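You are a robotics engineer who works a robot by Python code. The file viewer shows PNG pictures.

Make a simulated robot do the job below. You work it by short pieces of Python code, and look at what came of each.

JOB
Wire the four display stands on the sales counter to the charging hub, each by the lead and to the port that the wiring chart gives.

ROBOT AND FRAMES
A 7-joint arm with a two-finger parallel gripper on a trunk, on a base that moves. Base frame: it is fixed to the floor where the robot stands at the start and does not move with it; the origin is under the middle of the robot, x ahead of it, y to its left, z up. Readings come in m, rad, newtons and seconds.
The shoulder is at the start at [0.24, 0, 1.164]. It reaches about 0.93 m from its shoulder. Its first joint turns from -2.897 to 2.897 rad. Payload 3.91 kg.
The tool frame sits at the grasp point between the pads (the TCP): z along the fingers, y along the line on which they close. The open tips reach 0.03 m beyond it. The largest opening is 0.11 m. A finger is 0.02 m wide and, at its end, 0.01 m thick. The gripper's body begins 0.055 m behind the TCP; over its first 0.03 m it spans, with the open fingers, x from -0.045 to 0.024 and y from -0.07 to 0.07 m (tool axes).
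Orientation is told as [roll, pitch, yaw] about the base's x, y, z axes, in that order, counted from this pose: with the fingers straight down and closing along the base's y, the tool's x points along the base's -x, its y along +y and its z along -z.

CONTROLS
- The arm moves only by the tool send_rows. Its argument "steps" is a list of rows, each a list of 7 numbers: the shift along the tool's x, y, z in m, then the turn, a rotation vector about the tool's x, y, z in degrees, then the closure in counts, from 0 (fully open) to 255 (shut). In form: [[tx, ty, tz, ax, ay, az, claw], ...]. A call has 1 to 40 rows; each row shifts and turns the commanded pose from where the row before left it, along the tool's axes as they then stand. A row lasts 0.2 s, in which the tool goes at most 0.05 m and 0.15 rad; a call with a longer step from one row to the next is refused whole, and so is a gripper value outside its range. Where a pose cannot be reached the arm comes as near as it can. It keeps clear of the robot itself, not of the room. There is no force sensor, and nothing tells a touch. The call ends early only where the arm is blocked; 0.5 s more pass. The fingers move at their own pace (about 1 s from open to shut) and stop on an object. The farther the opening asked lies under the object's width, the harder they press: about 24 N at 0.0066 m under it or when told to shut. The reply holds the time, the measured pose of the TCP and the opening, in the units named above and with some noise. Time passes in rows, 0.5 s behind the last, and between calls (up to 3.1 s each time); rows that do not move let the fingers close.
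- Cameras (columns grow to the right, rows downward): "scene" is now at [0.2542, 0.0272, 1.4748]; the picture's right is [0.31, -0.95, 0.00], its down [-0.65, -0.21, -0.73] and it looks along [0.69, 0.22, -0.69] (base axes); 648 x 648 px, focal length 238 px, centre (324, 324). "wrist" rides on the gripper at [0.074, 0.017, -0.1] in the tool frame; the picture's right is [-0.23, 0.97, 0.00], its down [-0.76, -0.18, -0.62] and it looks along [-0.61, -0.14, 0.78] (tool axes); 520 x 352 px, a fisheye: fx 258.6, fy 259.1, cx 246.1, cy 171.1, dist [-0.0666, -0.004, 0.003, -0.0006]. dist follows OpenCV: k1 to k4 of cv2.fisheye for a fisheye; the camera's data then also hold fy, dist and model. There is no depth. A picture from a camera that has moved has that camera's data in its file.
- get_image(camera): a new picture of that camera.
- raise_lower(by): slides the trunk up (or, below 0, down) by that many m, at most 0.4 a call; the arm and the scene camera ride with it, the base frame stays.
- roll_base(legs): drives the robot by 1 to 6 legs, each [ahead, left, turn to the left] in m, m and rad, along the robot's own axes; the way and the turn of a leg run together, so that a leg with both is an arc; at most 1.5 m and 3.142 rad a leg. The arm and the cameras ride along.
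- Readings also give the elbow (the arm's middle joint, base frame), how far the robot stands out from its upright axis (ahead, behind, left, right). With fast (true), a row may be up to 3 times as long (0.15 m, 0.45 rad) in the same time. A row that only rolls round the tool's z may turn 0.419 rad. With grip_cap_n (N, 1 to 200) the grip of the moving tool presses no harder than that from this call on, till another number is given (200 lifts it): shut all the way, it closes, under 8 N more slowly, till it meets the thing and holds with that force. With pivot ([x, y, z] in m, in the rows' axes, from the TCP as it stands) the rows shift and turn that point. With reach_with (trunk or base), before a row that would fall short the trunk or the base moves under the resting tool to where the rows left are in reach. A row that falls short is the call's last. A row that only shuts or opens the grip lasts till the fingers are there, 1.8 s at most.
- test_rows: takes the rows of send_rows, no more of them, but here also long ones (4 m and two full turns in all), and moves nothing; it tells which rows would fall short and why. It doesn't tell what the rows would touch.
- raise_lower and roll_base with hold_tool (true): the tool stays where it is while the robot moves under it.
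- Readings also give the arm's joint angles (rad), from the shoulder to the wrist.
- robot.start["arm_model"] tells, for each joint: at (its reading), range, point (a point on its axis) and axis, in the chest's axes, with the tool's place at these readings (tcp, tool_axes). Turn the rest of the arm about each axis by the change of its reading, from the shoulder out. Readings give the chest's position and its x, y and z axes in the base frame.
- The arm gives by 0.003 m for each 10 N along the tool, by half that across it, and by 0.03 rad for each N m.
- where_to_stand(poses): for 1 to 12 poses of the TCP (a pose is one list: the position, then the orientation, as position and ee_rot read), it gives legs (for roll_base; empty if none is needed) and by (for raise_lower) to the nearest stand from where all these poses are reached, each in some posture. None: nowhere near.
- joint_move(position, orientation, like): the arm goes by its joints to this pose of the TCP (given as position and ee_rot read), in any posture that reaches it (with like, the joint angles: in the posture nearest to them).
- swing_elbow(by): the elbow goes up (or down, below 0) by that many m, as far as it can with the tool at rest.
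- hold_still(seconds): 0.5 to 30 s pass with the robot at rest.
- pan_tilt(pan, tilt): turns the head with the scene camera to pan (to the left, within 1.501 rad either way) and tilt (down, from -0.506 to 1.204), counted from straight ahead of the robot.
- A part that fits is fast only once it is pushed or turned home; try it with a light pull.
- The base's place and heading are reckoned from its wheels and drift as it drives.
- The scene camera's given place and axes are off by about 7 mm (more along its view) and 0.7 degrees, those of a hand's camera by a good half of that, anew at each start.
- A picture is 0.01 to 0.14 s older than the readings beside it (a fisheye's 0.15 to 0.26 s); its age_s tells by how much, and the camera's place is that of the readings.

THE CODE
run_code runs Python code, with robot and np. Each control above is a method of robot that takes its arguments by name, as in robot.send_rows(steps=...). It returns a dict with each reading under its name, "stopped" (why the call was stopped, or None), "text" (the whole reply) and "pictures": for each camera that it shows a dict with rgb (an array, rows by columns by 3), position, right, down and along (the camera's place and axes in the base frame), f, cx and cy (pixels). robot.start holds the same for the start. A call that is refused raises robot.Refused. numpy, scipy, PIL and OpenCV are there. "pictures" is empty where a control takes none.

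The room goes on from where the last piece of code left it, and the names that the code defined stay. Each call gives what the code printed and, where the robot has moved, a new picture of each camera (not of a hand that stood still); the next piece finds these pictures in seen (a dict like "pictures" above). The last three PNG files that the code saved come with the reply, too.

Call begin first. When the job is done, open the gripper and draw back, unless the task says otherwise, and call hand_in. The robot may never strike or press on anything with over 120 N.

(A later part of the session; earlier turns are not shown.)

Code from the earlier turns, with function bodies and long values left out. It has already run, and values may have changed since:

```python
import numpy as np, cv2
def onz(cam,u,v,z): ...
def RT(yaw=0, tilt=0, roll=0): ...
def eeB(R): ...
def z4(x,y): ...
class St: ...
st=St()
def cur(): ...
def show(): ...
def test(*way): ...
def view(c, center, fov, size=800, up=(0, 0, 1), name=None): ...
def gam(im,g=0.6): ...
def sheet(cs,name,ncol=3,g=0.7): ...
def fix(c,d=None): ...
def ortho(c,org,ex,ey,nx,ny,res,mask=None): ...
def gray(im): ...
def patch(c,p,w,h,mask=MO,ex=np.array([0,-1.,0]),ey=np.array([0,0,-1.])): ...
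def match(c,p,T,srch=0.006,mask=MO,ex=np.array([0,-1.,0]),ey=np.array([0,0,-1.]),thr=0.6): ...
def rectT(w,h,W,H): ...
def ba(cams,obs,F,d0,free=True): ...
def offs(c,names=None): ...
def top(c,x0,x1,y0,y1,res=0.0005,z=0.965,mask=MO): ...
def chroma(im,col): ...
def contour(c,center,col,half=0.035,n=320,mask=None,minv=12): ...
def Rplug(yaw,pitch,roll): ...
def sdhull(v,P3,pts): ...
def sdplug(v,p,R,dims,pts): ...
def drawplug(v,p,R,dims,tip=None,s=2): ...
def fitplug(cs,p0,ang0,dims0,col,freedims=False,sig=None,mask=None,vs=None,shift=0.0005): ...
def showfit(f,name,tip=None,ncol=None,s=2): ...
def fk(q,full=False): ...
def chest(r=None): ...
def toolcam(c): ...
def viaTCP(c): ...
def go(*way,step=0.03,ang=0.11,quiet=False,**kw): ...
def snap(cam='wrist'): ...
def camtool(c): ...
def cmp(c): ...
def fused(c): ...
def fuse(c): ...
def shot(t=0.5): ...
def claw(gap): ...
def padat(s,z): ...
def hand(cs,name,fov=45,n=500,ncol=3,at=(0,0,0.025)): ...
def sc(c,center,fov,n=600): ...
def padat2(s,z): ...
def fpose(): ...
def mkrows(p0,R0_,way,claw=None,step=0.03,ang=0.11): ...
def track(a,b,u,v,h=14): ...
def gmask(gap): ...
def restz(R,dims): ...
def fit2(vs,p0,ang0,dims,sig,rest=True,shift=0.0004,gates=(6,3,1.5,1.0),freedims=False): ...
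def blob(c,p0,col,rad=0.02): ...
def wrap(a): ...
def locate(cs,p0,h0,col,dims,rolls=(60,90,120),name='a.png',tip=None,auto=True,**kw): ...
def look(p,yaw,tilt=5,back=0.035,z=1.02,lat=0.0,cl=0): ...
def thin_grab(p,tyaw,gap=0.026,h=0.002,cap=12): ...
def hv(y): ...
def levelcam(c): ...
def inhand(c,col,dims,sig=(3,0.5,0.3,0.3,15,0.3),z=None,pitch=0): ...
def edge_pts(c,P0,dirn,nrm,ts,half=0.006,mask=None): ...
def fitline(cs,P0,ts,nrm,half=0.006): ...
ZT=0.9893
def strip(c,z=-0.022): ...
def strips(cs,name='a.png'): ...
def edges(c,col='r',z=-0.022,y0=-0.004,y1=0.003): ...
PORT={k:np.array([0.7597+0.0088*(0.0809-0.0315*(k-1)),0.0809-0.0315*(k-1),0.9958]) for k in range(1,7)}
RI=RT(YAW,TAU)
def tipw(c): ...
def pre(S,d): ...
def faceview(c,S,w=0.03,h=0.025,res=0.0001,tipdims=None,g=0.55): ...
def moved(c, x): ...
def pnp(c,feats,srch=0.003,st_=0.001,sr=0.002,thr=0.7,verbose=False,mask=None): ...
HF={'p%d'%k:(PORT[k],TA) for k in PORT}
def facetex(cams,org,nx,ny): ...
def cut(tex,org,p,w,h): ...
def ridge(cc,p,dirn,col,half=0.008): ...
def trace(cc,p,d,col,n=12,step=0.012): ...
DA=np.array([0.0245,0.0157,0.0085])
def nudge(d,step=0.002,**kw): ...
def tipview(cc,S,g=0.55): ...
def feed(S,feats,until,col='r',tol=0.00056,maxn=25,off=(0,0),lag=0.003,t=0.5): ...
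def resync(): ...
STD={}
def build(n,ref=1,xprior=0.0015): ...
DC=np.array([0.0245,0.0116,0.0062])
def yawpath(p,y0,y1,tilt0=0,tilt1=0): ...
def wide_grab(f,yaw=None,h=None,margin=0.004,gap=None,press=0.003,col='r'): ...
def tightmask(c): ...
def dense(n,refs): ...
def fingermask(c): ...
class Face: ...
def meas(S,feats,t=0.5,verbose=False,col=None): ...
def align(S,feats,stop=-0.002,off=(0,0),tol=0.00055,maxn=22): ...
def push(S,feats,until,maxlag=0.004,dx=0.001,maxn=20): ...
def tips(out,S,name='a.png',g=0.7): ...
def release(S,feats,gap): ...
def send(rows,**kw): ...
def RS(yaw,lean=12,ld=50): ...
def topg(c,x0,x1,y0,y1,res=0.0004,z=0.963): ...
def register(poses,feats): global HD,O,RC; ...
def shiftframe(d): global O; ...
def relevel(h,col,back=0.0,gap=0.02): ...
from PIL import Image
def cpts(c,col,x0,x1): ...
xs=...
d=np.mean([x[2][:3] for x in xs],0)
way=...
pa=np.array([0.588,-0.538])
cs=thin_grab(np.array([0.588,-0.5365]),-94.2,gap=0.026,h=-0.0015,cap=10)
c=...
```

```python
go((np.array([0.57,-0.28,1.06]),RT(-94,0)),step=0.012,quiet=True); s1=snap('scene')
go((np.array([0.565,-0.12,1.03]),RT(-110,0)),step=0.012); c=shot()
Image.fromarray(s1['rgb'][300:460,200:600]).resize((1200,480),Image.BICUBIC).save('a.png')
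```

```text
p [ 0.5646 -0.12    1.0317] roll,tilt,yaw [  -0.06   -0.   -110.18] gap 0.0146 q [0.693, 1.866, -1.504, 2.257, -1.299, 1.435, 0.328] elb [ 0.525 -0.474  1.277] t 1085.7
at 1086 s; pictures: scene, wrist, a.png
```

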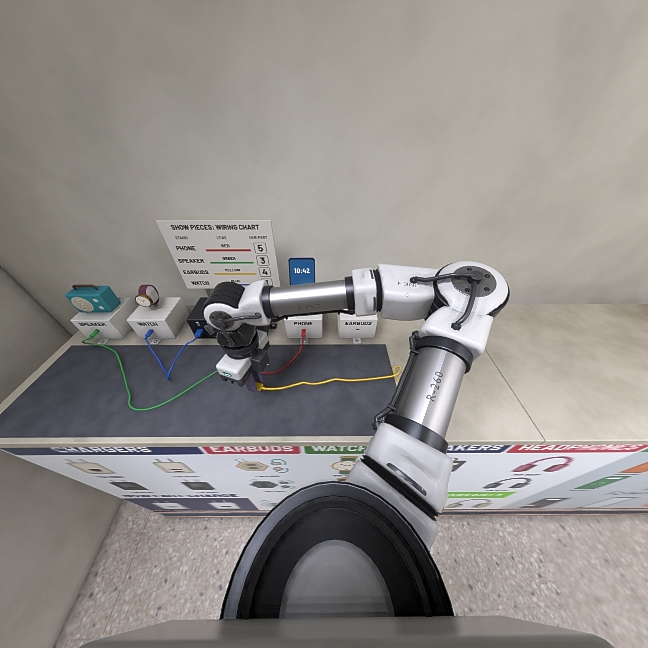

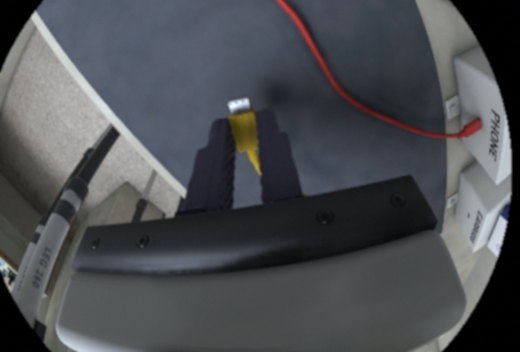

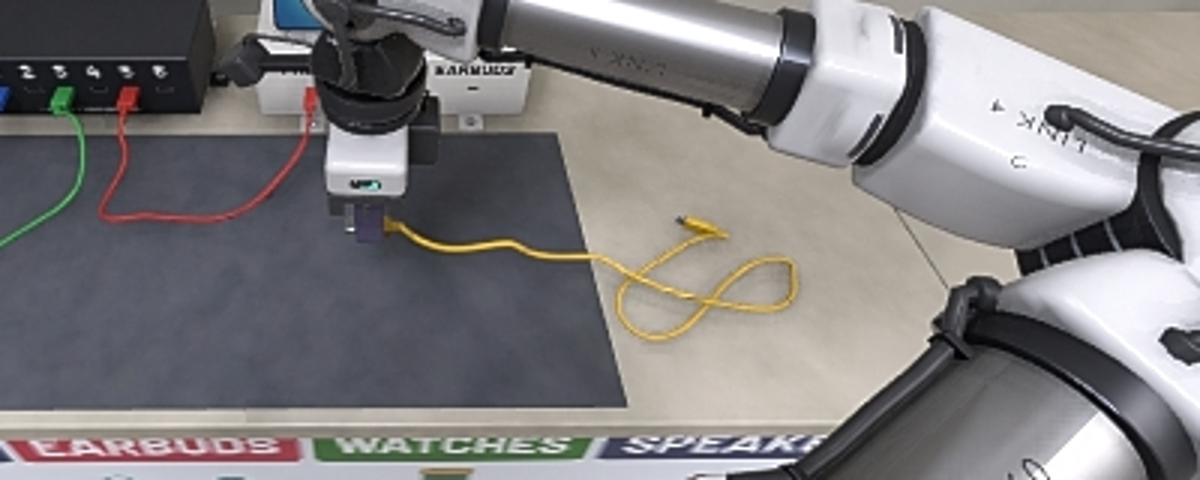

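```python
go((np.array([0.535,-0.06,1.015]),RT(-130,0)),(np.array([0.545,-0.04,1.005]),RT(-155,0)),(np.array([0.578,-0.035,1.0]),RT(-170,0)),step=0.008,quiet=True)
go((np.array([0.578,-0.035,ZT+0.0005]),RT(-170,0)),step=0.004); a=shot()
send([[0,0,0,0,0,0,claw(0.026)]],grip_cap_n=200); b=shot(0.8)
go((st.cp+[0,0,0.06],st.cR),step=0.008,quiet=True); c=shot()
Image.fromarray(np.hstack([gam(x['rgb'],0.8)[10:210,140:360] for x in (a,b,c)])).resize((1320,400)).save('a.png')
go((st.cp,st.cR,0),*yawpath(st.cp,-170,20,0,5))
```

```text
p [ 0.577  -0.0358  0.9948] roll,tilt,yaw [   0.11   -0.17 -169.71] gap 0.0146 q [0.407, 1.855, -1.658, 2.093, -1.365, 1.358, 1.464] elb [ 0.566 -0.389  1.266] t 1091.3
p [ 0.5778 -0.0354  1.052 ] roll,tilt,yaw [ 0.23  4.98 20.23] gap 0.1097 q [0.422, 1.663, -1.368, 2.121, -1.47, 1.67, -1.794] elb [ 0.575 -0.399  1.204] t 1104.3
at 1104 s; pictures: scene, wrist, a.png
```

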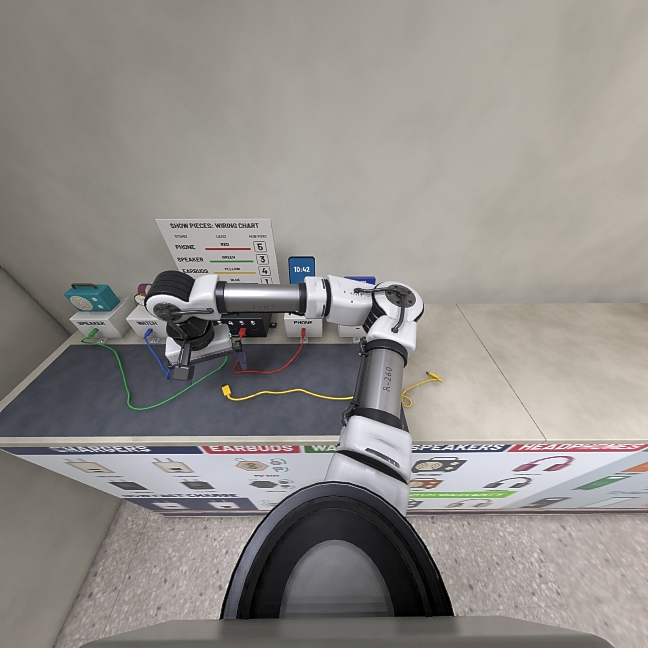

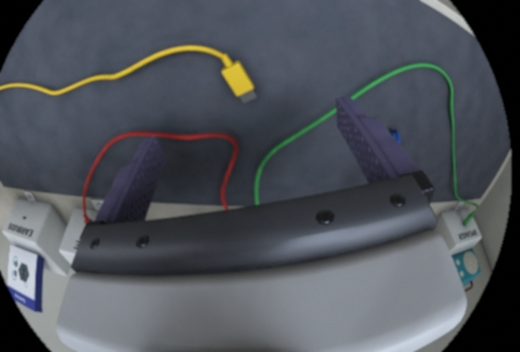

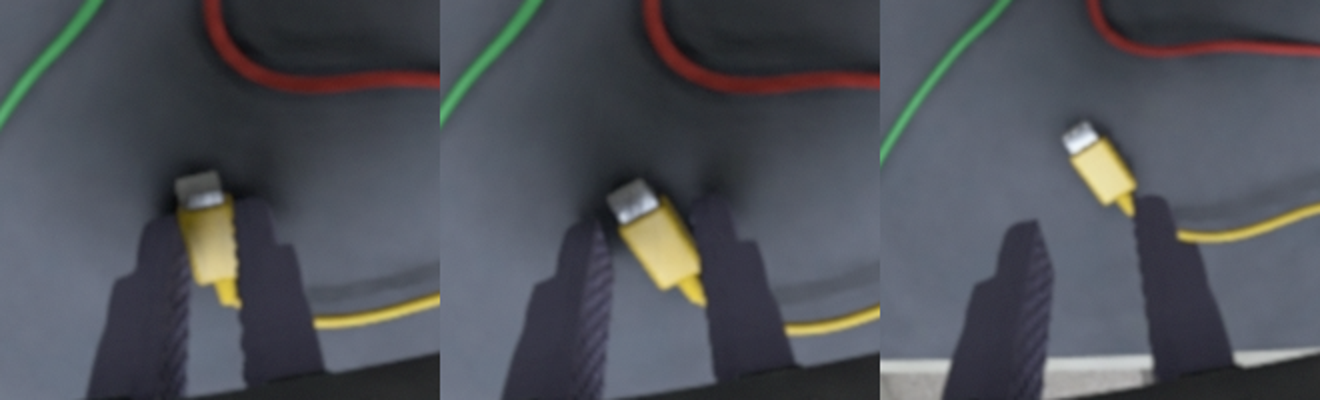

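```python
c=shot(); pa=onz(fix(c),238,79,0.964)[:2]; print(pa)
cs=[look(pa,35,z=1.02),look(pa,35,z=1.02,lat=0.025),look(pa,35,z=1.02,lat=-0.025)]
f=locate(cs,pa,35,'y',DA,rolls=(0,90)); show()
test((np.array([pa[0]-0.008,pa[1]-0.005,1.02]),RT(f['ang'][0],20)),(np.array([pa[0]-0.008,pa[1]-0.005,0.986]),RT(f['ang'][0],20)))
```

```text
[ 0.5746 -0.0387]
{'p': array([ 0.574 , -0.0391,  0.9637]), 'ang': array([31.2014,  2.1651, -0.    ]), 'dims': array([0.0245, 0.0157, 0.0085]), 'sh': array([ 0.341 ,  0.0753, -0.1382,  0.0568, -0.016 , -0.6559]), 'rms': np.float64(0.21251146886786032), 'n': 678}
[(0, 498), (136, 373)]
p [ 0.5943 -0.0681  1.0194] roll,tilt,yaw [ 0.17  5.04 34.95] gap 0.1097 q [0.536, 1.602, -1.422, 2.154, -1.534, 1.628, -2.14] elb [ 0.562 -0.437  1.182] t 1108.8
every row is in reach
at 1109 s; pictures: scene, wrist, a.png
```

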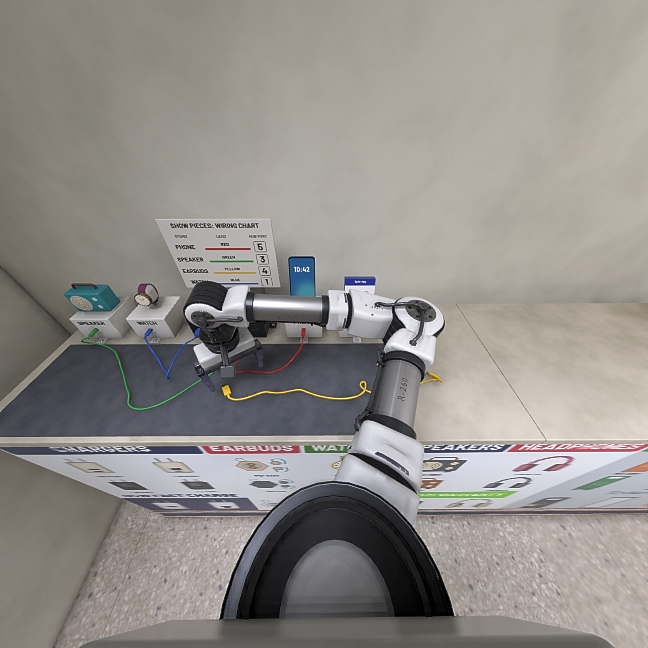

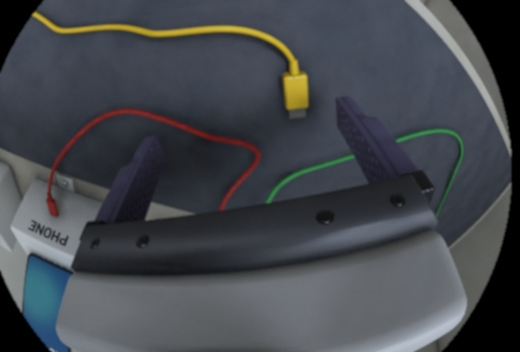

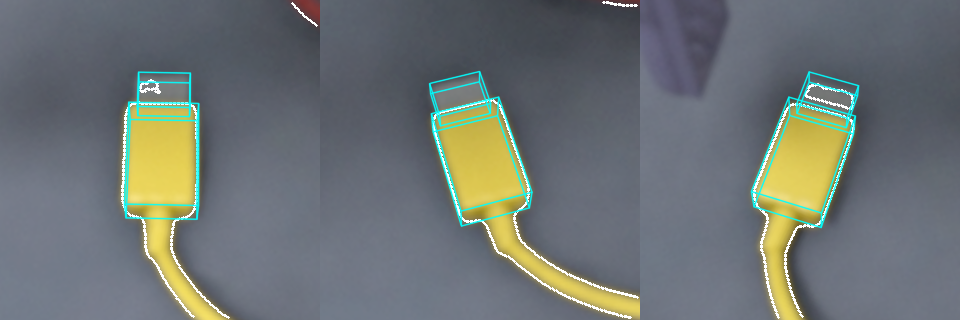

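```python
go((np.array([0.57,-0.045,1.03]),RT(31,15)),quiet=True)
cs=wide_grab(f,h=0.002,col='y'); strips(cs); show()
```

```text
height 0.0055132501079578275
light 0.0158
pressed 0.0158 0.0013576991815302183 [23.6 22.  -1.3]
lifted 0.0149 [28.1 22.1 -1.2]
p [ 0.5637 -0.0458  1.0173] roll,tilt,yaw [ 0.11 20.   31.34] gap 0.0149 q [0.536, 1.616, -1.443, 2.368, -1.784, 1.524, -1.859] elb [ 0.564 -0.44   1.184] t 1122.1
at 1122 s; pictures: scene, wrist, a.png
```

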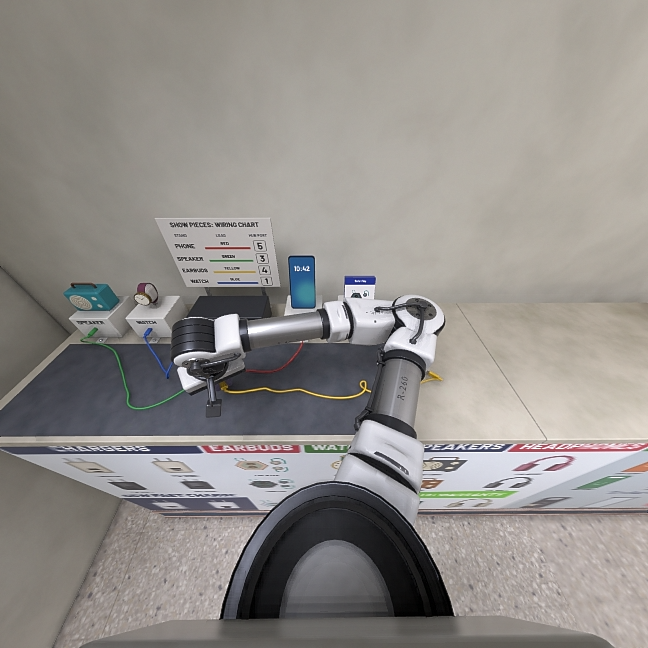

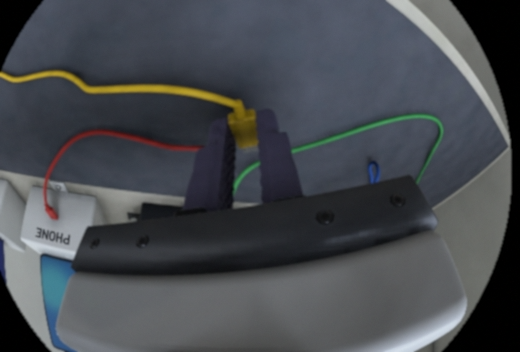

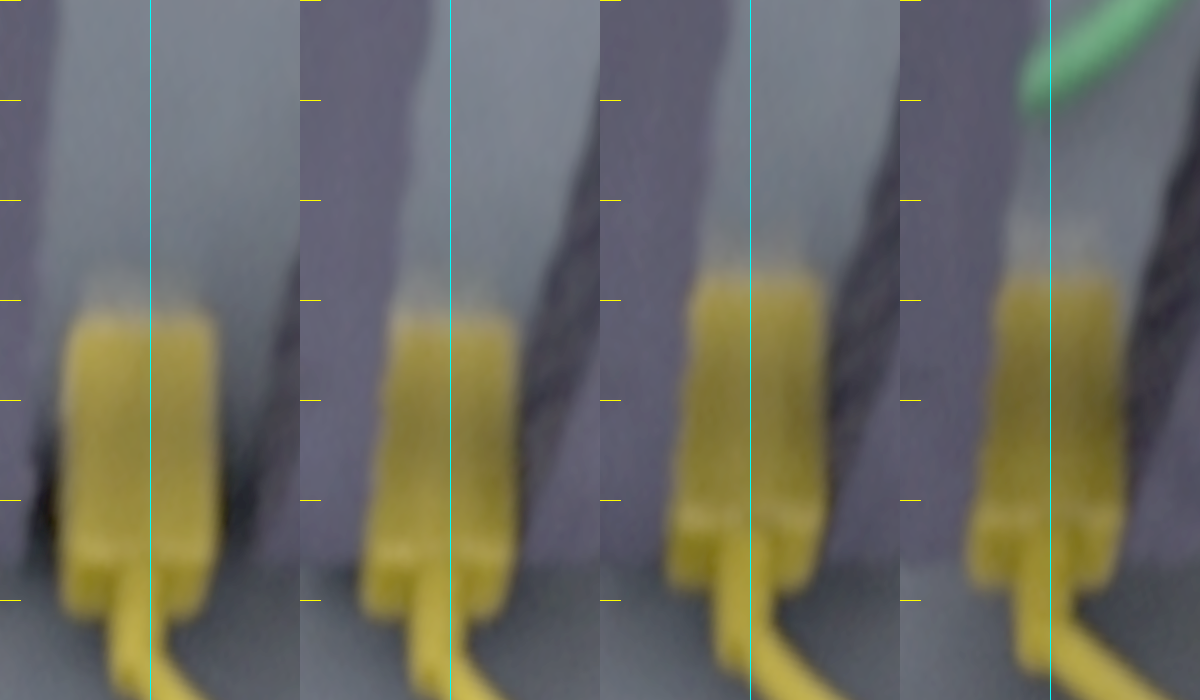

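```python
st.tip=np.array([0.0326,-0.0002,-0.0262]); S=PORT[4]; print(S)
way=[(np.array([0.575,-0.03,1.05]),RT(15,20)),(np.array([0.65,-0.014,1.05]),RI),(pre(S,0.03)+[0,0,0.015],RI)]
test(*way)
go(*way,step=0.012); e=meas(S,HF,verbose=True)
go((pre(S,0.02)+[0,0,0.008],RI),step=0.004,quiet=True); e=meas(S,HF,verbose=True)
Image.fromarray(faceview(st.c,S,w=0.08,h=0.05,res=0.00015)).save('b.png')
```

```text
[ 0.7596 -0.0136  0.9958]
every row is in reach
p [ 0.6958 -0.0147  1.0416] roll,tilt,yaw [-0.   19.82 -0.23] gap 0.0149 q [0.344, 1.682, -1.47, 1.892, -1.78, 1.623, -1.606] elb [ 0.584 -0.371  1.208] t 1125.7
pnp ['p2', 'd1', 'd2', 'l1', 'l2', 't0'] [ 0.07  0.78  0.21  0.42 -0.79  0.61] sd [0.36 0.19 0.24] rms 0.06
tip [-31.16  -0.76  19.19] cmd [-30.  -0.  15.] fused [-31.2  -1.6  19. ] ang [ 0.  -0.   0.2] n 6 gap 0.0149 ed [22.  -0.7]
pnp ['p2', 'p6', 'd1', 'd2', 'l1', 'l2', 't0'] [-0.63  0.9  -0.6   0.16 -0.69  1.03] sd [0.14 0.16 0.13] rms 0.06
tip [-21.02   0.51  11.32] cmd [-20.   0.   8.] fused [-20.4  -0.4  11.9] ang [ 0.  -0.1  0.3] n 7 gap 0.0149 ed [22.  -0.8]
at 1128 s; pictures: scene, wrist, b.png
```

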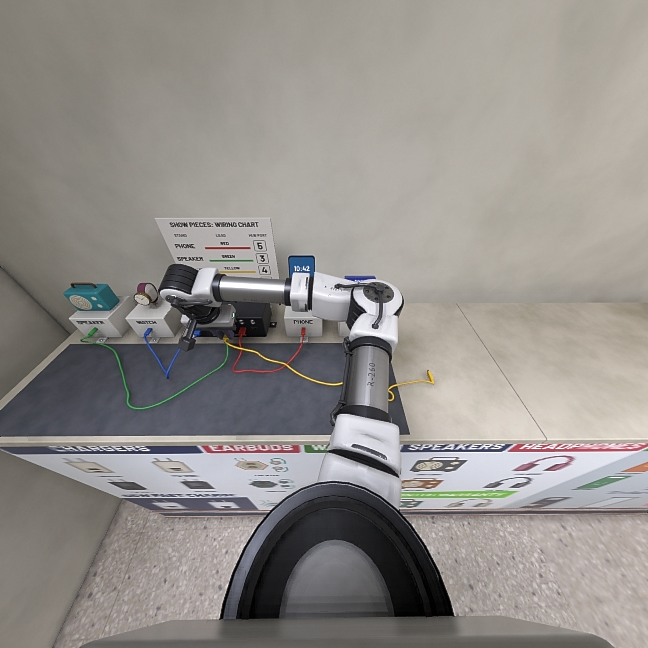

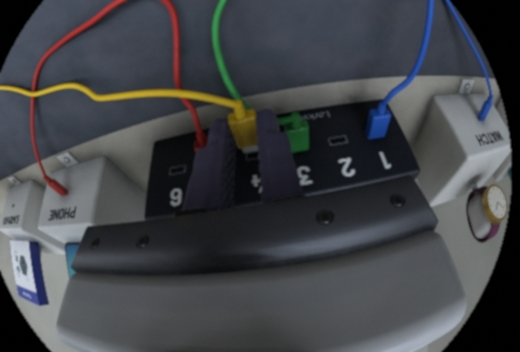

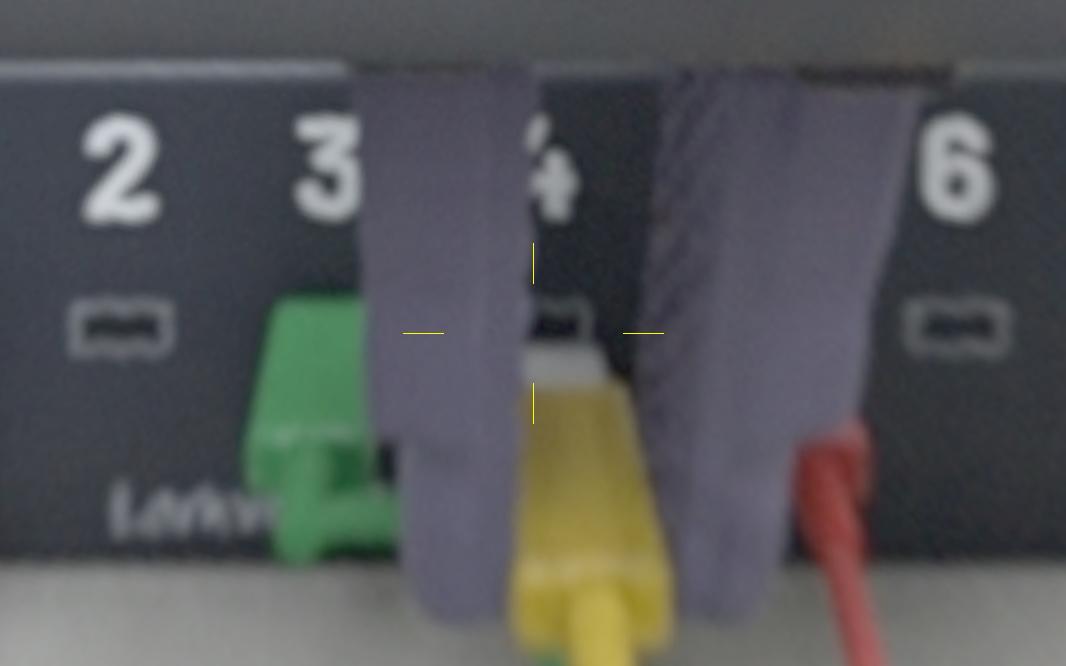

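```python
go((pre(S,0.009)+[0,0,0.005],RI),step=0.003,quiet=True); e=meas(S,HF)
go((pre(S,0.008)+[0,0,0.0],RI),step=0.002,quiet=True)
e=align(S,HF,stop=-0.004,maxn=12)
tips([st.cc],S)
Image.fromarray(faceview(st.c,S,w=0.08,h=0.05,res=0.00015)).save('b.png')
```

```text
tip [-11.04   1.43   7.97] cmd [-9.  0.  5.] fused [-10.4   1.6   8.3] ang [-0.  -0.1  0.2] n 9 gap 0.0149 ed [21.9 -0.7]
tip [-9.78  1.09  3.89] cmd [-8.  0.  0.] fused [-9.6  0.9  3.6] ang [-0.  -0.1  0.2] n 9 gap 0.0149 ed [22.1 -0.8]
tip [-6.39 -0.09  1.85] cmd [-4.5 -0.8 -2. ] fused [-5.9  0.1  1.2] ang [-0.  -0.   0.2] n 9 gap 0.0149 ed [22.1 -0.8]
tip [-4.3  -0.29  0.75] cmd [-3.1 -0.8 -3.3] fused [-3.4 -0.6  0.9] ang [-0.  -0.1  0.3] n 9 gap 0.0149 ed [22.3 -0.8]
tip [-4.31 -0.3   0.78] cmd [-3.1 -0.8 -3.8] fused [-3.4 -0.6  0.9] ang [-0.  -0.1  0.2] n 9 gap 0.0149 ed [22.6 -0.8]
tip [-4.38 -0.27 -0.18] cmd [-3.1 -0.8 -4.4] fused [-3.8 -0.3 -0.3] ang [ 0.  -0.1  0.3] n 9 gap 0.0149 ed [22.5 -0.8]
at 1135 s; pictures: scene, wrist, a.png, b.png
```

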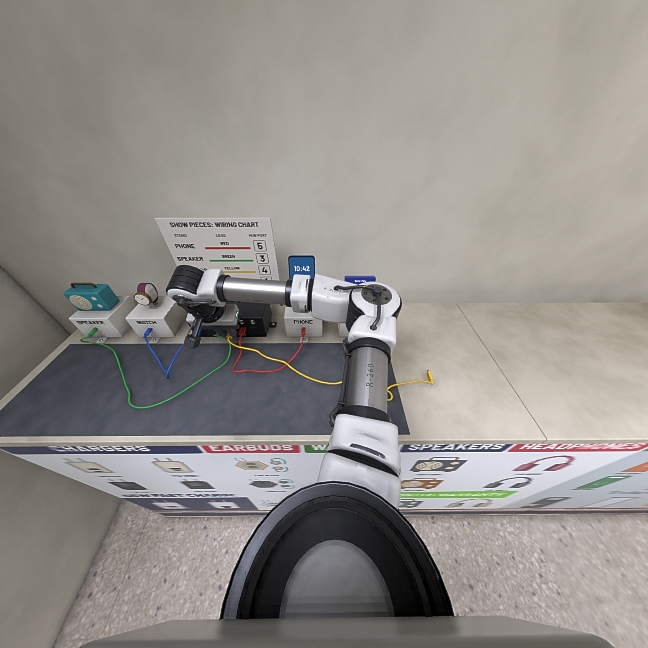

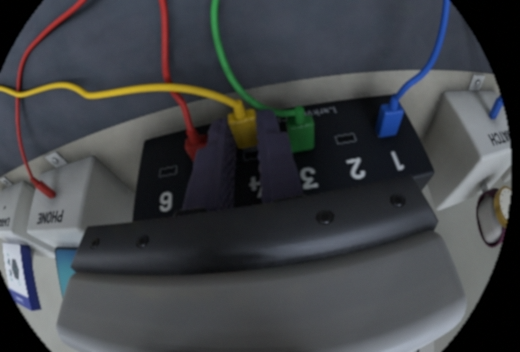

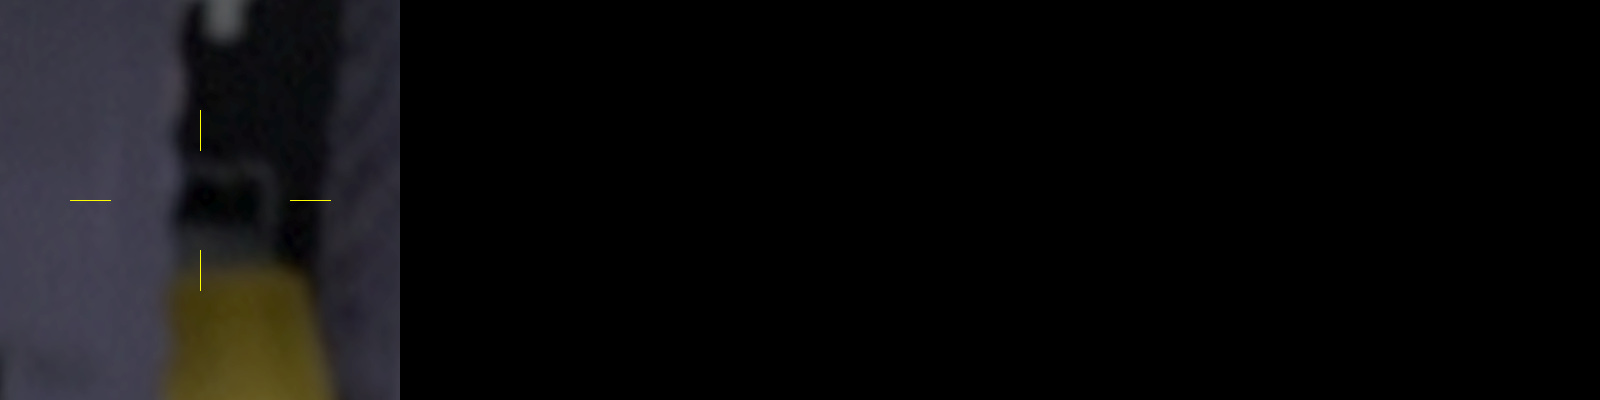

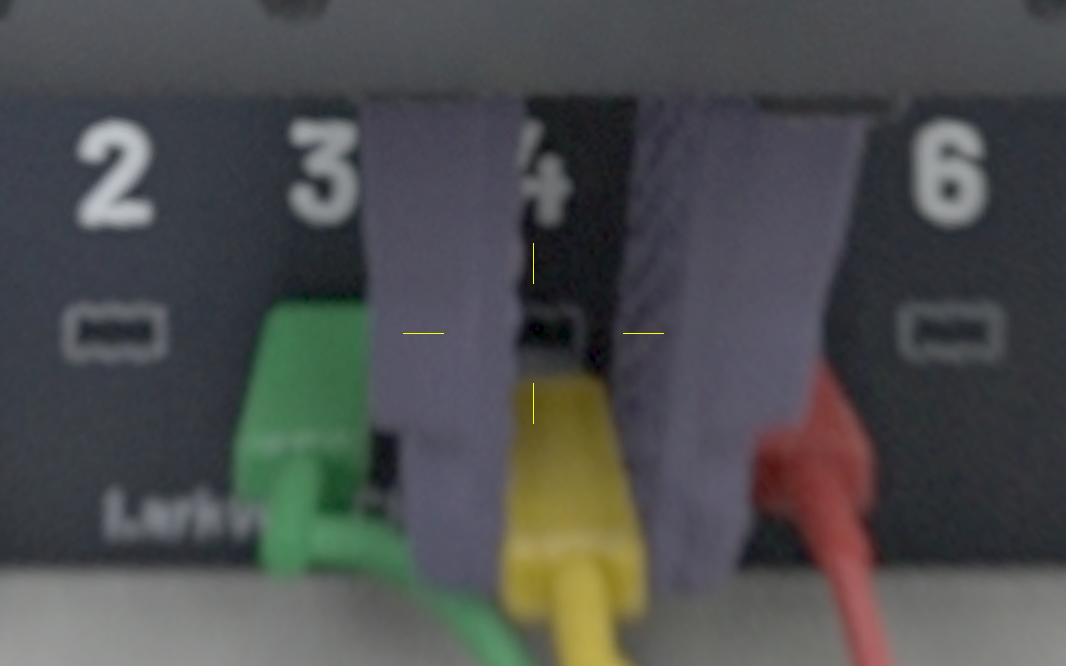

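```python
st.lag0=st.lag[0]; print(st.lag0)
e,out=push(S,HF,0.003,maxlag=0.0045)
tips(out,S)
```

```text
0.001285793440994968
tip [-3.37 -1.24 -0.2 ] cmd [-2.1 -0.8 -4.4] fused [-3.  -0.9 -0.1] ang [ 0.  -0.1  0.3] n 9 gap 0.0149 ed [22.  -0.8]
tip [-3.38 -1.23 -0.19] cmd [-1.1 -0.8 -4.4] fused [-3.  -0.9 -0.1] ang [ 0.  -0.1  0.3] n 9 gap 0.0149 ed [22.1 -0.8]
tip [-2.1  -0.35 -0.17] cmd [-0.1 -0.8 -4.4] fused [-1.6 -0.4 -0.3] ang [-0.  -0.1  0.2] n 9 gap 0.0149 ed [22.1 -0.8]
tip [-1.37 -0.26  0.62] cmd [ 0.9 -0.8 -4.4] fused [-0.4 -0.9 -0. ] ang [-0.  -0.2  0.3] n 9 gap 0.0149 ed [22.9 -0.9]
tip [-0.49 -0.96  0.63] cmd [ 1.9 -0.8 -4.4] fused [ 0.5 -0.6  0.2] ang [-0.  -0.2  0.2] n 9 gap 0.0149 ed [23. -1.]
tip [-0.35 -0.93  0.64] cmd [ 2.9 -0.8 -4.4] fused [ 0.7 -0.6  0.2] ang [-0.  -0.1  0.2] n 9 gap 0.0149 ed [22.9 -1. ]
tip [ 0.6  -0.69  0.64] cmd [ 3.9 -0.8 -4.4] fused [ 1.4 -1.   0.6] ang [0.  0.  0.3] n 9 gap 0.0149 ed [22.7 -1.1]
tip [ 1.02 -0.56  0.66] cmd [ 4.9 -0.8 -4.4] fused [ 1.6 -1.   0.6] ang [0.  0.  0.3] n 9 gap 0.0149 ed [22.8 -1. ]
tip [ 1.1  -0.53  0.64] cmd [ 5.9 -0.8 -4.4] fused [ 1.6 -0.6  0.7] ang [ 0.  -0.   0.3] n 9 gap 0.0149 ed [22.8 -1. ]
tip [ 1.49 -0.42  0.68] cmd [ 6.9 -0.8 -4.4] fused [ 2.2 -0.7  0.2] ang [-0.   0.2  0.3] n 9 gap 0.0149 ed [22.9 -1. ]
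tip [ 2.33 -0.26  0.67] cmd [ 7.9 -0.8 -4.4] fused [ 3.4 -1.4 -0.1] ang [0.1 0.1 0.4] n 9 gap 0.0149 ed [23. -1.]
tip [ 2.34 -0.26  0.66] cmd [ 8.9 -0.8 -4.4] fused [ 3.4 -1.4 -0.1] ang [0.1 0.1 0.4] n 9 gap 0.0149 ed [23. -1.]
held back
at 1147 s; pictures: scene, wrist, a.png
```

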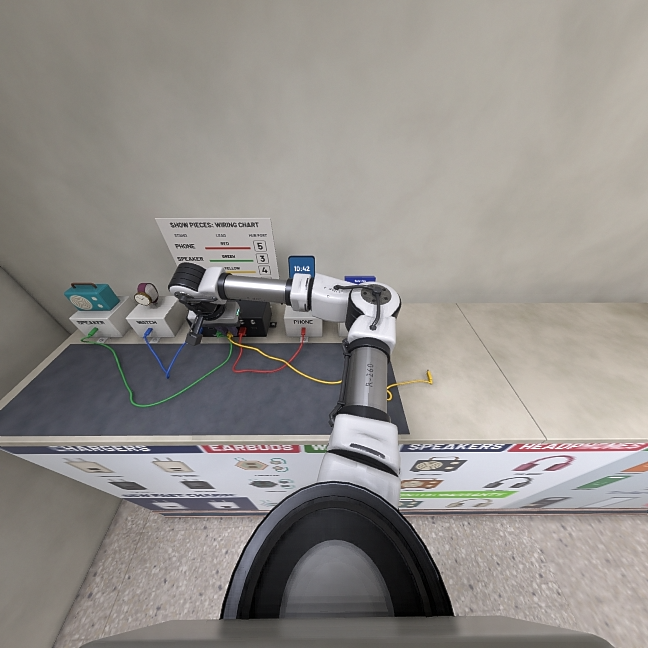

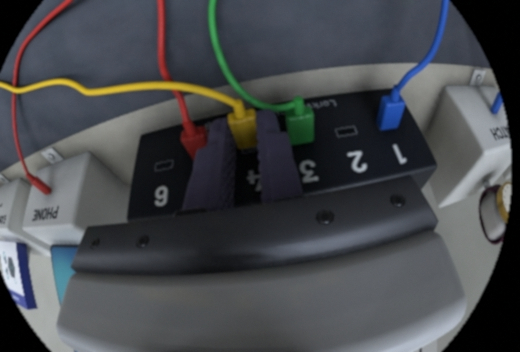

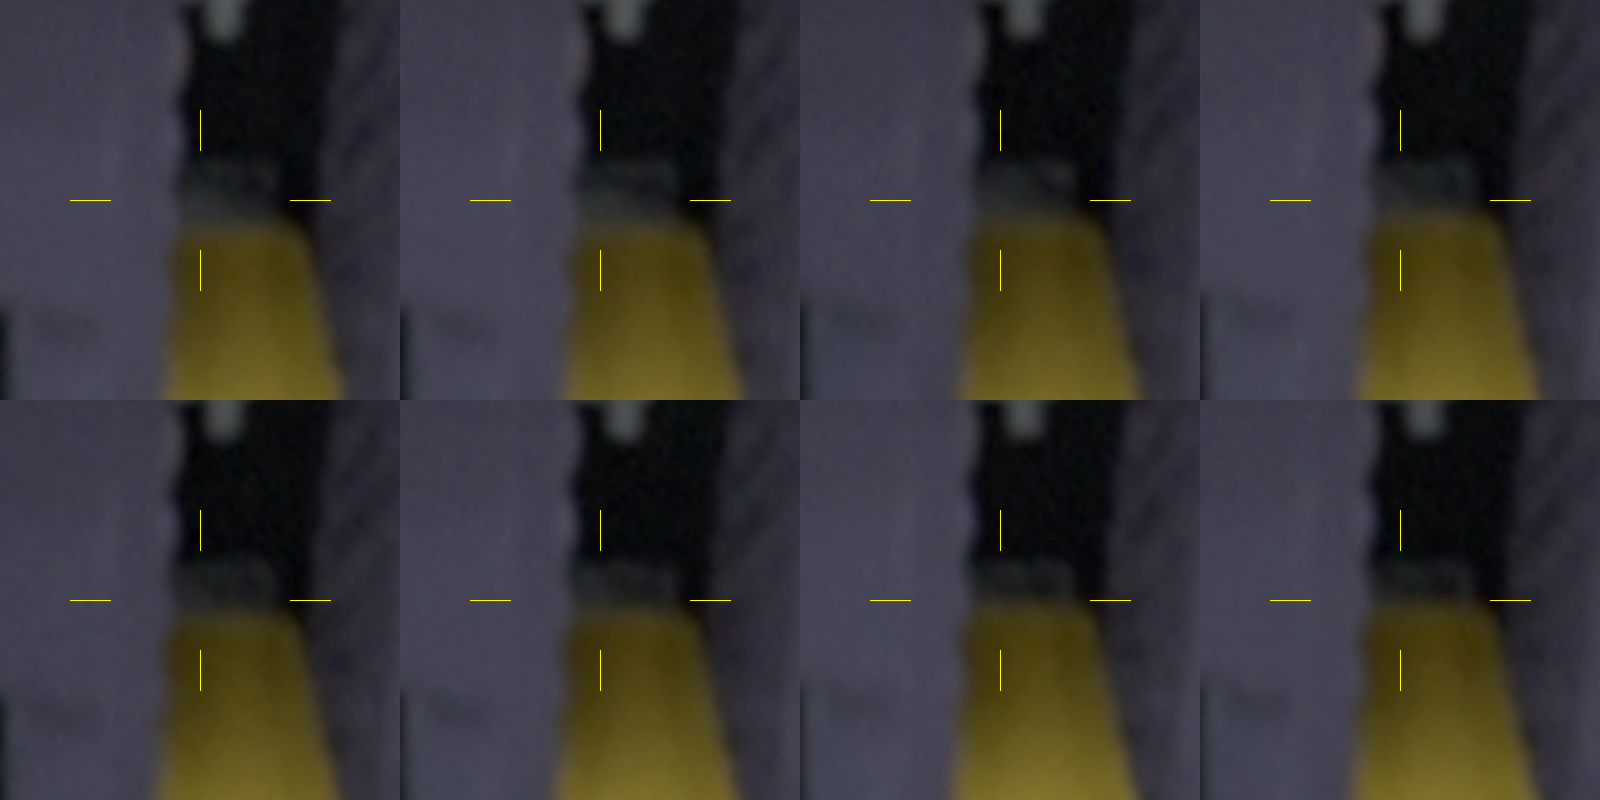

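```python
nudge([0,0.0004,0.0009]); st.lag0=0.0025
e,out=push(S,HF,0.0105,maxlag=0.0078,maxn=12)
tips(out,S)
```

```text
tip [ 2.94 -0.21  0.69] cmd [ 9.9 -0.4 -3.5] fused [ 3.7 -0.6 -0.4] ang [-0.   0.4  0.3] n 9 gap 0.0149 ed [23. -1.]
tip [ 3.45 -0.11  0.67] cmd [10.9 -0.4 -3.5] fused [ 5.2 -0.7  0.9] ang [-0.1  0.7  0.3] n 9 gap 0.0149 ed [23. -1.]
tip [ 3.66 -0.08  0.66] cmd [11.9 -0.4 -3.5] fused [ 5.4 -0.5  0.9] ang [-0.1  0.6  0.3] n 9 gap 0.0149 ed [23.1 -1.1]
tip [5.94 0.08 0.71] cmd [12.9 -0.4 -3.5] fused [ 6.4 -0.   0.9] ang [-0.   0.4  0.3] n 9 gap 0.0149 ed [23.1 -1. ]
tip [7.34 0.16 0.7 ] cmd [13.9 -0.4 -3.5] fused [ 8.6 -0.5  0.6] ang [-0.   0.4  0.3] n 9 gap 0.0149 ed [23.2 -1. ]
tip [7.67 0.17 0.72] cmd [14.9 -0.4 -3.5] fused [ 9.1 -0.6  0.5] ang [-0.   0.4  0.3] n 9 gap 0.0149 ed [23.6 -1. ]
tip [7.78 0.17 0.74] cmd [15.9 -0.4 -3.5] fused [ 8.9 -0.6  1.1] ang [-0.1  0.6  0.3] n 9 gap 0.0149 ed [22.9 -1. ]
tip [7.83 0.19 0.72] cmd [16.9 -0.4 -3.5] fused [ 8.9 -0.1  0.4] ang [-0.3  0.8  0.2] n 9 gap 0.0149 ed [23.3 -1. ]
tip [7.86 0.19 0.72] cmd [17.9 -0.4 -3.5] fused [8.9 0.  0.6] ang [-0.2  1.1  0.3] n 9 gap 0.0149 ed [23.1 -1. ]
tip [7.86 0.19 0.72] cmd [18.9 -0.4 -3.5] fused [8.9 0.  0.6] ang [-0.2  1.1  0.3] n 9 gap 0.0149 ed [23.1 -1.1]
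held back
at 1156 s; pictures: scene, wrist, a.png
```

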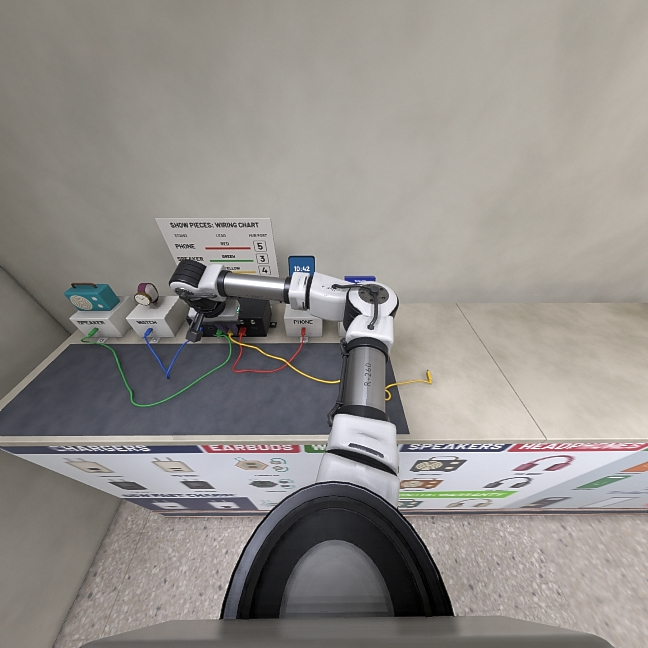

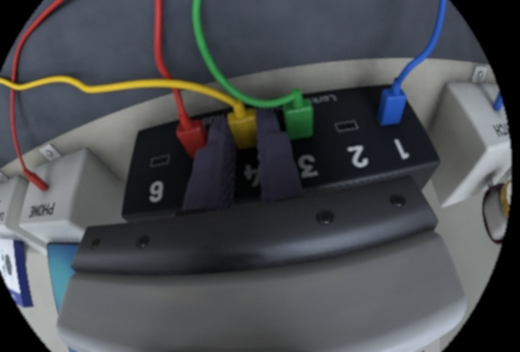

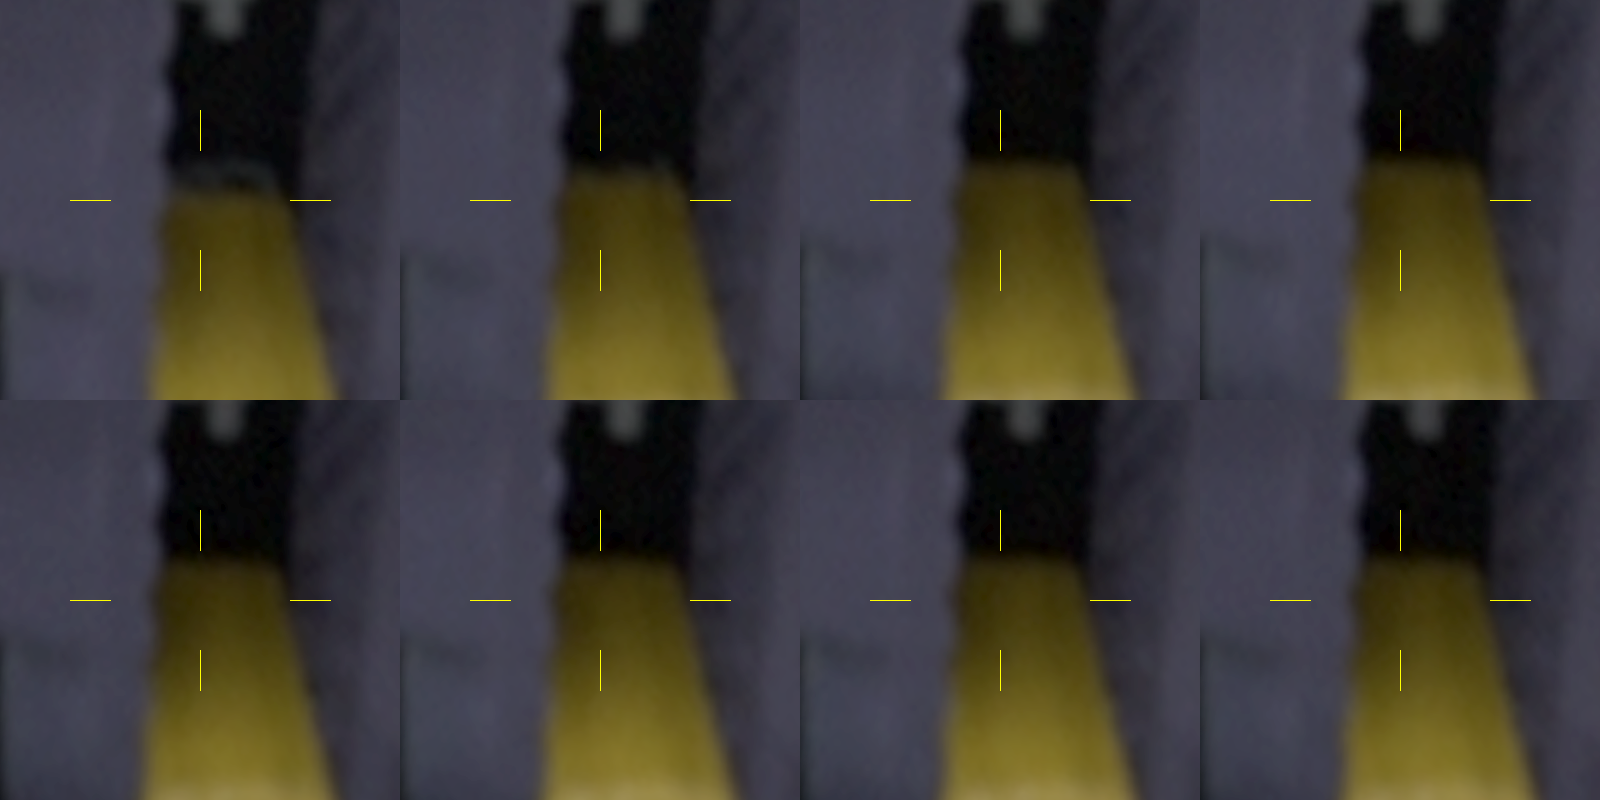

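```python
def release2(S,feats,gap):
    nudge([-(st.lag[0]-st.lag0),0,0]); e=meas(S,feats)
    nudge([-0.0015,0,0]); e2=meas(S,feats); print('light pull moved',round((e2[0]-e[0])*1000,2))
    nudge([0.002,0,0])
    send([[0,0,0,0,0,0,claw(gap)]]); shot(); print(st.r['finger_gap'])
    go((st.cp+np.array([-0.006,0,0.032]),RI),step=0.005,quiet=True)
    go((st.cp+np.array([-0.02,0,0.012]),RI),step=0.01,quiet=True)
    go((st.cp,RI,0),quiet=True)
release2(S,HF,0.0202)
c1=shot()
go((np.array([0.735,-0.01,1.06]),RT(-0.5,10)),quiet=True); c2=shot()
Image.fromarray(np.vstack([faceview(c,PORT[4],w=0.11,h=0.035,res=0.00018) for c in (c1,c2)])).save('a.png')
```

```text
tip [7.77 0.17 0.76] cmd [10.4 -0.4 -3.5] fused [9.1 0.3 0.5] ang [ 0.1 -0.4  0.3] n 9 gap 0.0149 ed [23.2 -1.1]
tip [7.7  0.16 0.77] cmd [ 8.9 -0.4 -3.5] fused [8.4 0.  0.5] ang [ 0.1 -0.6  0.2] n 9 gap 0.0149 ed [23.1 -1.1]
light pull moved -0.07
0.0199
at 1167 s; pictures: scene, wrist, a.png
```

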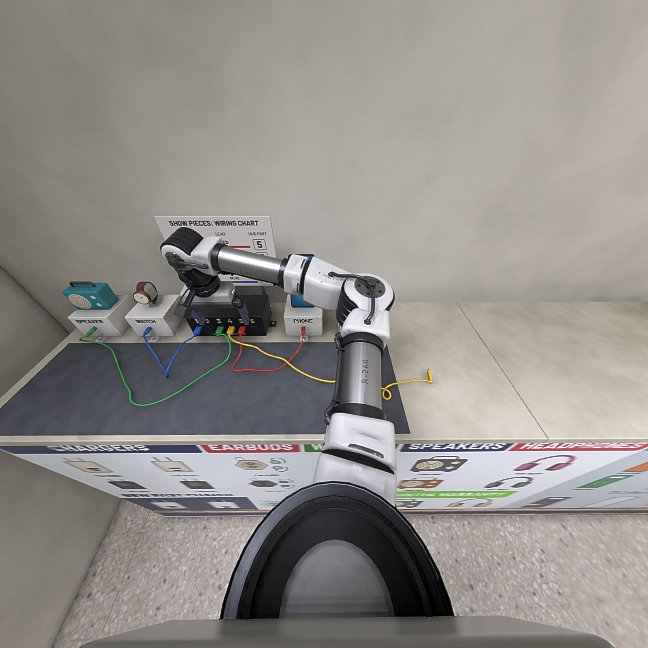

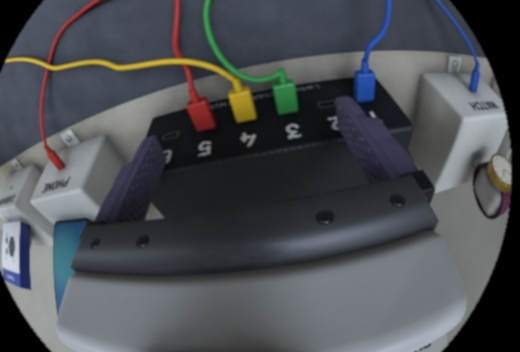

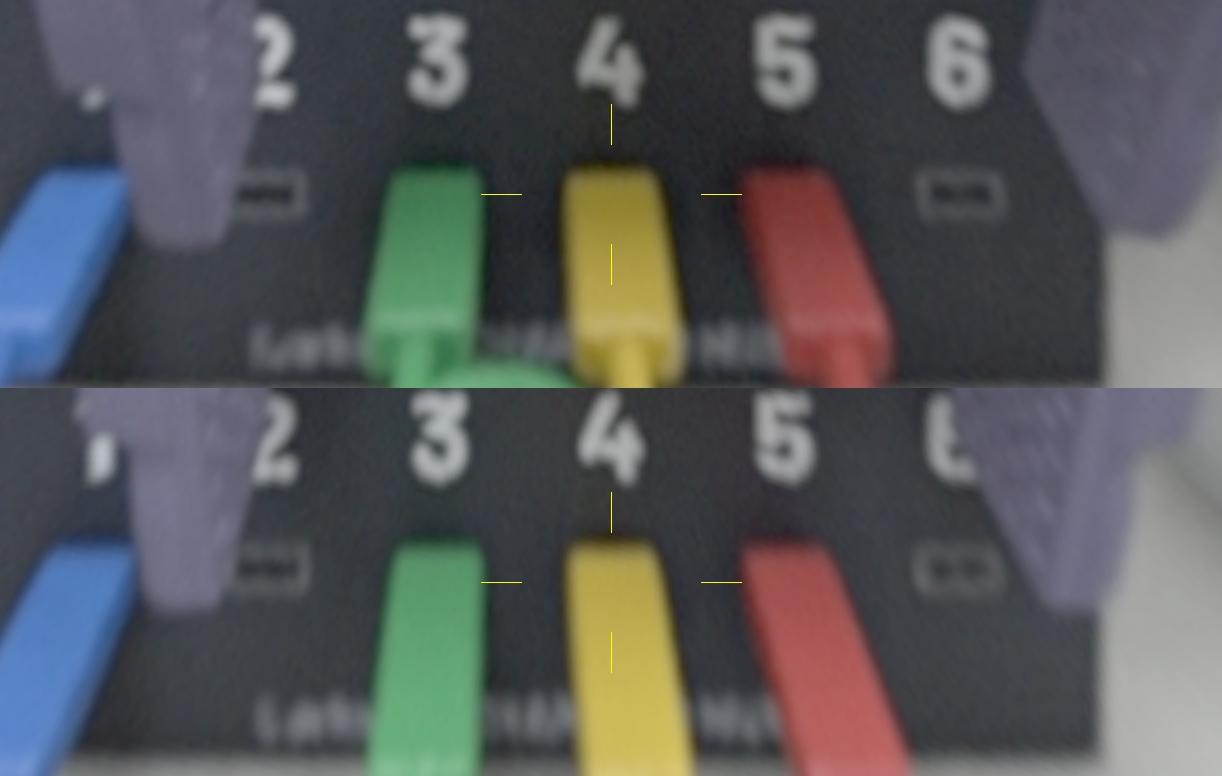

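```python
go((np.array([0.68,-0.05,1.10]),RT(0,10)),(np.array([0.64,-0.3,1.10]),RT(0,10)),quiet=True)
SE,FEt=STD['earbuds']; print(SE,list(FEt))
ps=[(np.array([0.69,-0.385,1.04]),RT(0,20)),(np.array([0.70,-0.37,1.035]),RT(0,20)),(np.array([0.705,-0.40,1.035]),RT(0,20))]
test(*ps)
xs=register(ps,FEt); c=shot()
Image.fromarray(faceview(c,SE,w=0.06,h=0.04,res=0.00015)).save('a.png')
go((np.array([0.62,-0.45,1.12]),RT(-30,5)),(np.array([0.60,-0.52,1.12]),RT(-60,0))); c=shot()
Image.fromarray(topg(c,0.48,0.72,-0.66,-0.3,res=0.0003)).save('b.png')
```

```text
[ 0.756  -0.3829  0.9952] ['s', 't0', 'l0', 't1', 'l1', 't2', 'l2', 't3', 'l3', 't4', 'l4', 't5', 'l5', 't6', 'l6', 't7', 'l7', 't8', 'l8', 't9', 'l9']
every row is in reach
pnp ['s', 't0', 'l0', 't1', 'l1', 't2', 'l2', 't3', 'l3', 't4', 'l4', 't5', 'l5', 't6', 'l6', 't7', 'l7', 't8', 'l8', 't9', 'l9'] [-0.1   0.21 -1.69  0.03 -9.81  1.16] sd [0.28 0.5  0.49] rms 0.05
pnp ['s', 't0', 'l0', 't1', 'l1', 't2', 'l2', 't3', 'l3', 't4', 'l4', 't5', 'l5', 't6', 'l6', 't7', 'l7', 't8', 'l8', 't9', 'l9'] [-0.38 -0.21 -0.78  1.23 -9.74  2.97] sd [0.31 0.39 0.41] rms 0.05
pnp ['s', 't0', 'l0', 't1', 'l1', 't2', 'l2', 't3', 'l3', 't4', 'l4', 't5', 'l5', 't6', 'l6', 't7', 'l7', 't8', 'l8', 't9', 'l9'] [-0.51 -0.1  -0.84  1.48 -8.16  1.01] sd [0.25 0.36 0.36] rms 0.05
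p [ 0.5979 -0.5197  1.1243] roll,tilt,yaw [  0.06  -0.06 -59.93] gap 0.1101 q [1.604, 1.838, -1.299, 1.946, -1.218, 1.714, -1.696] elb [ 0.258 -0.628  1.268] t 1177.1
at 1178 s; pictures: scene, wrist, a.png, b.png
```

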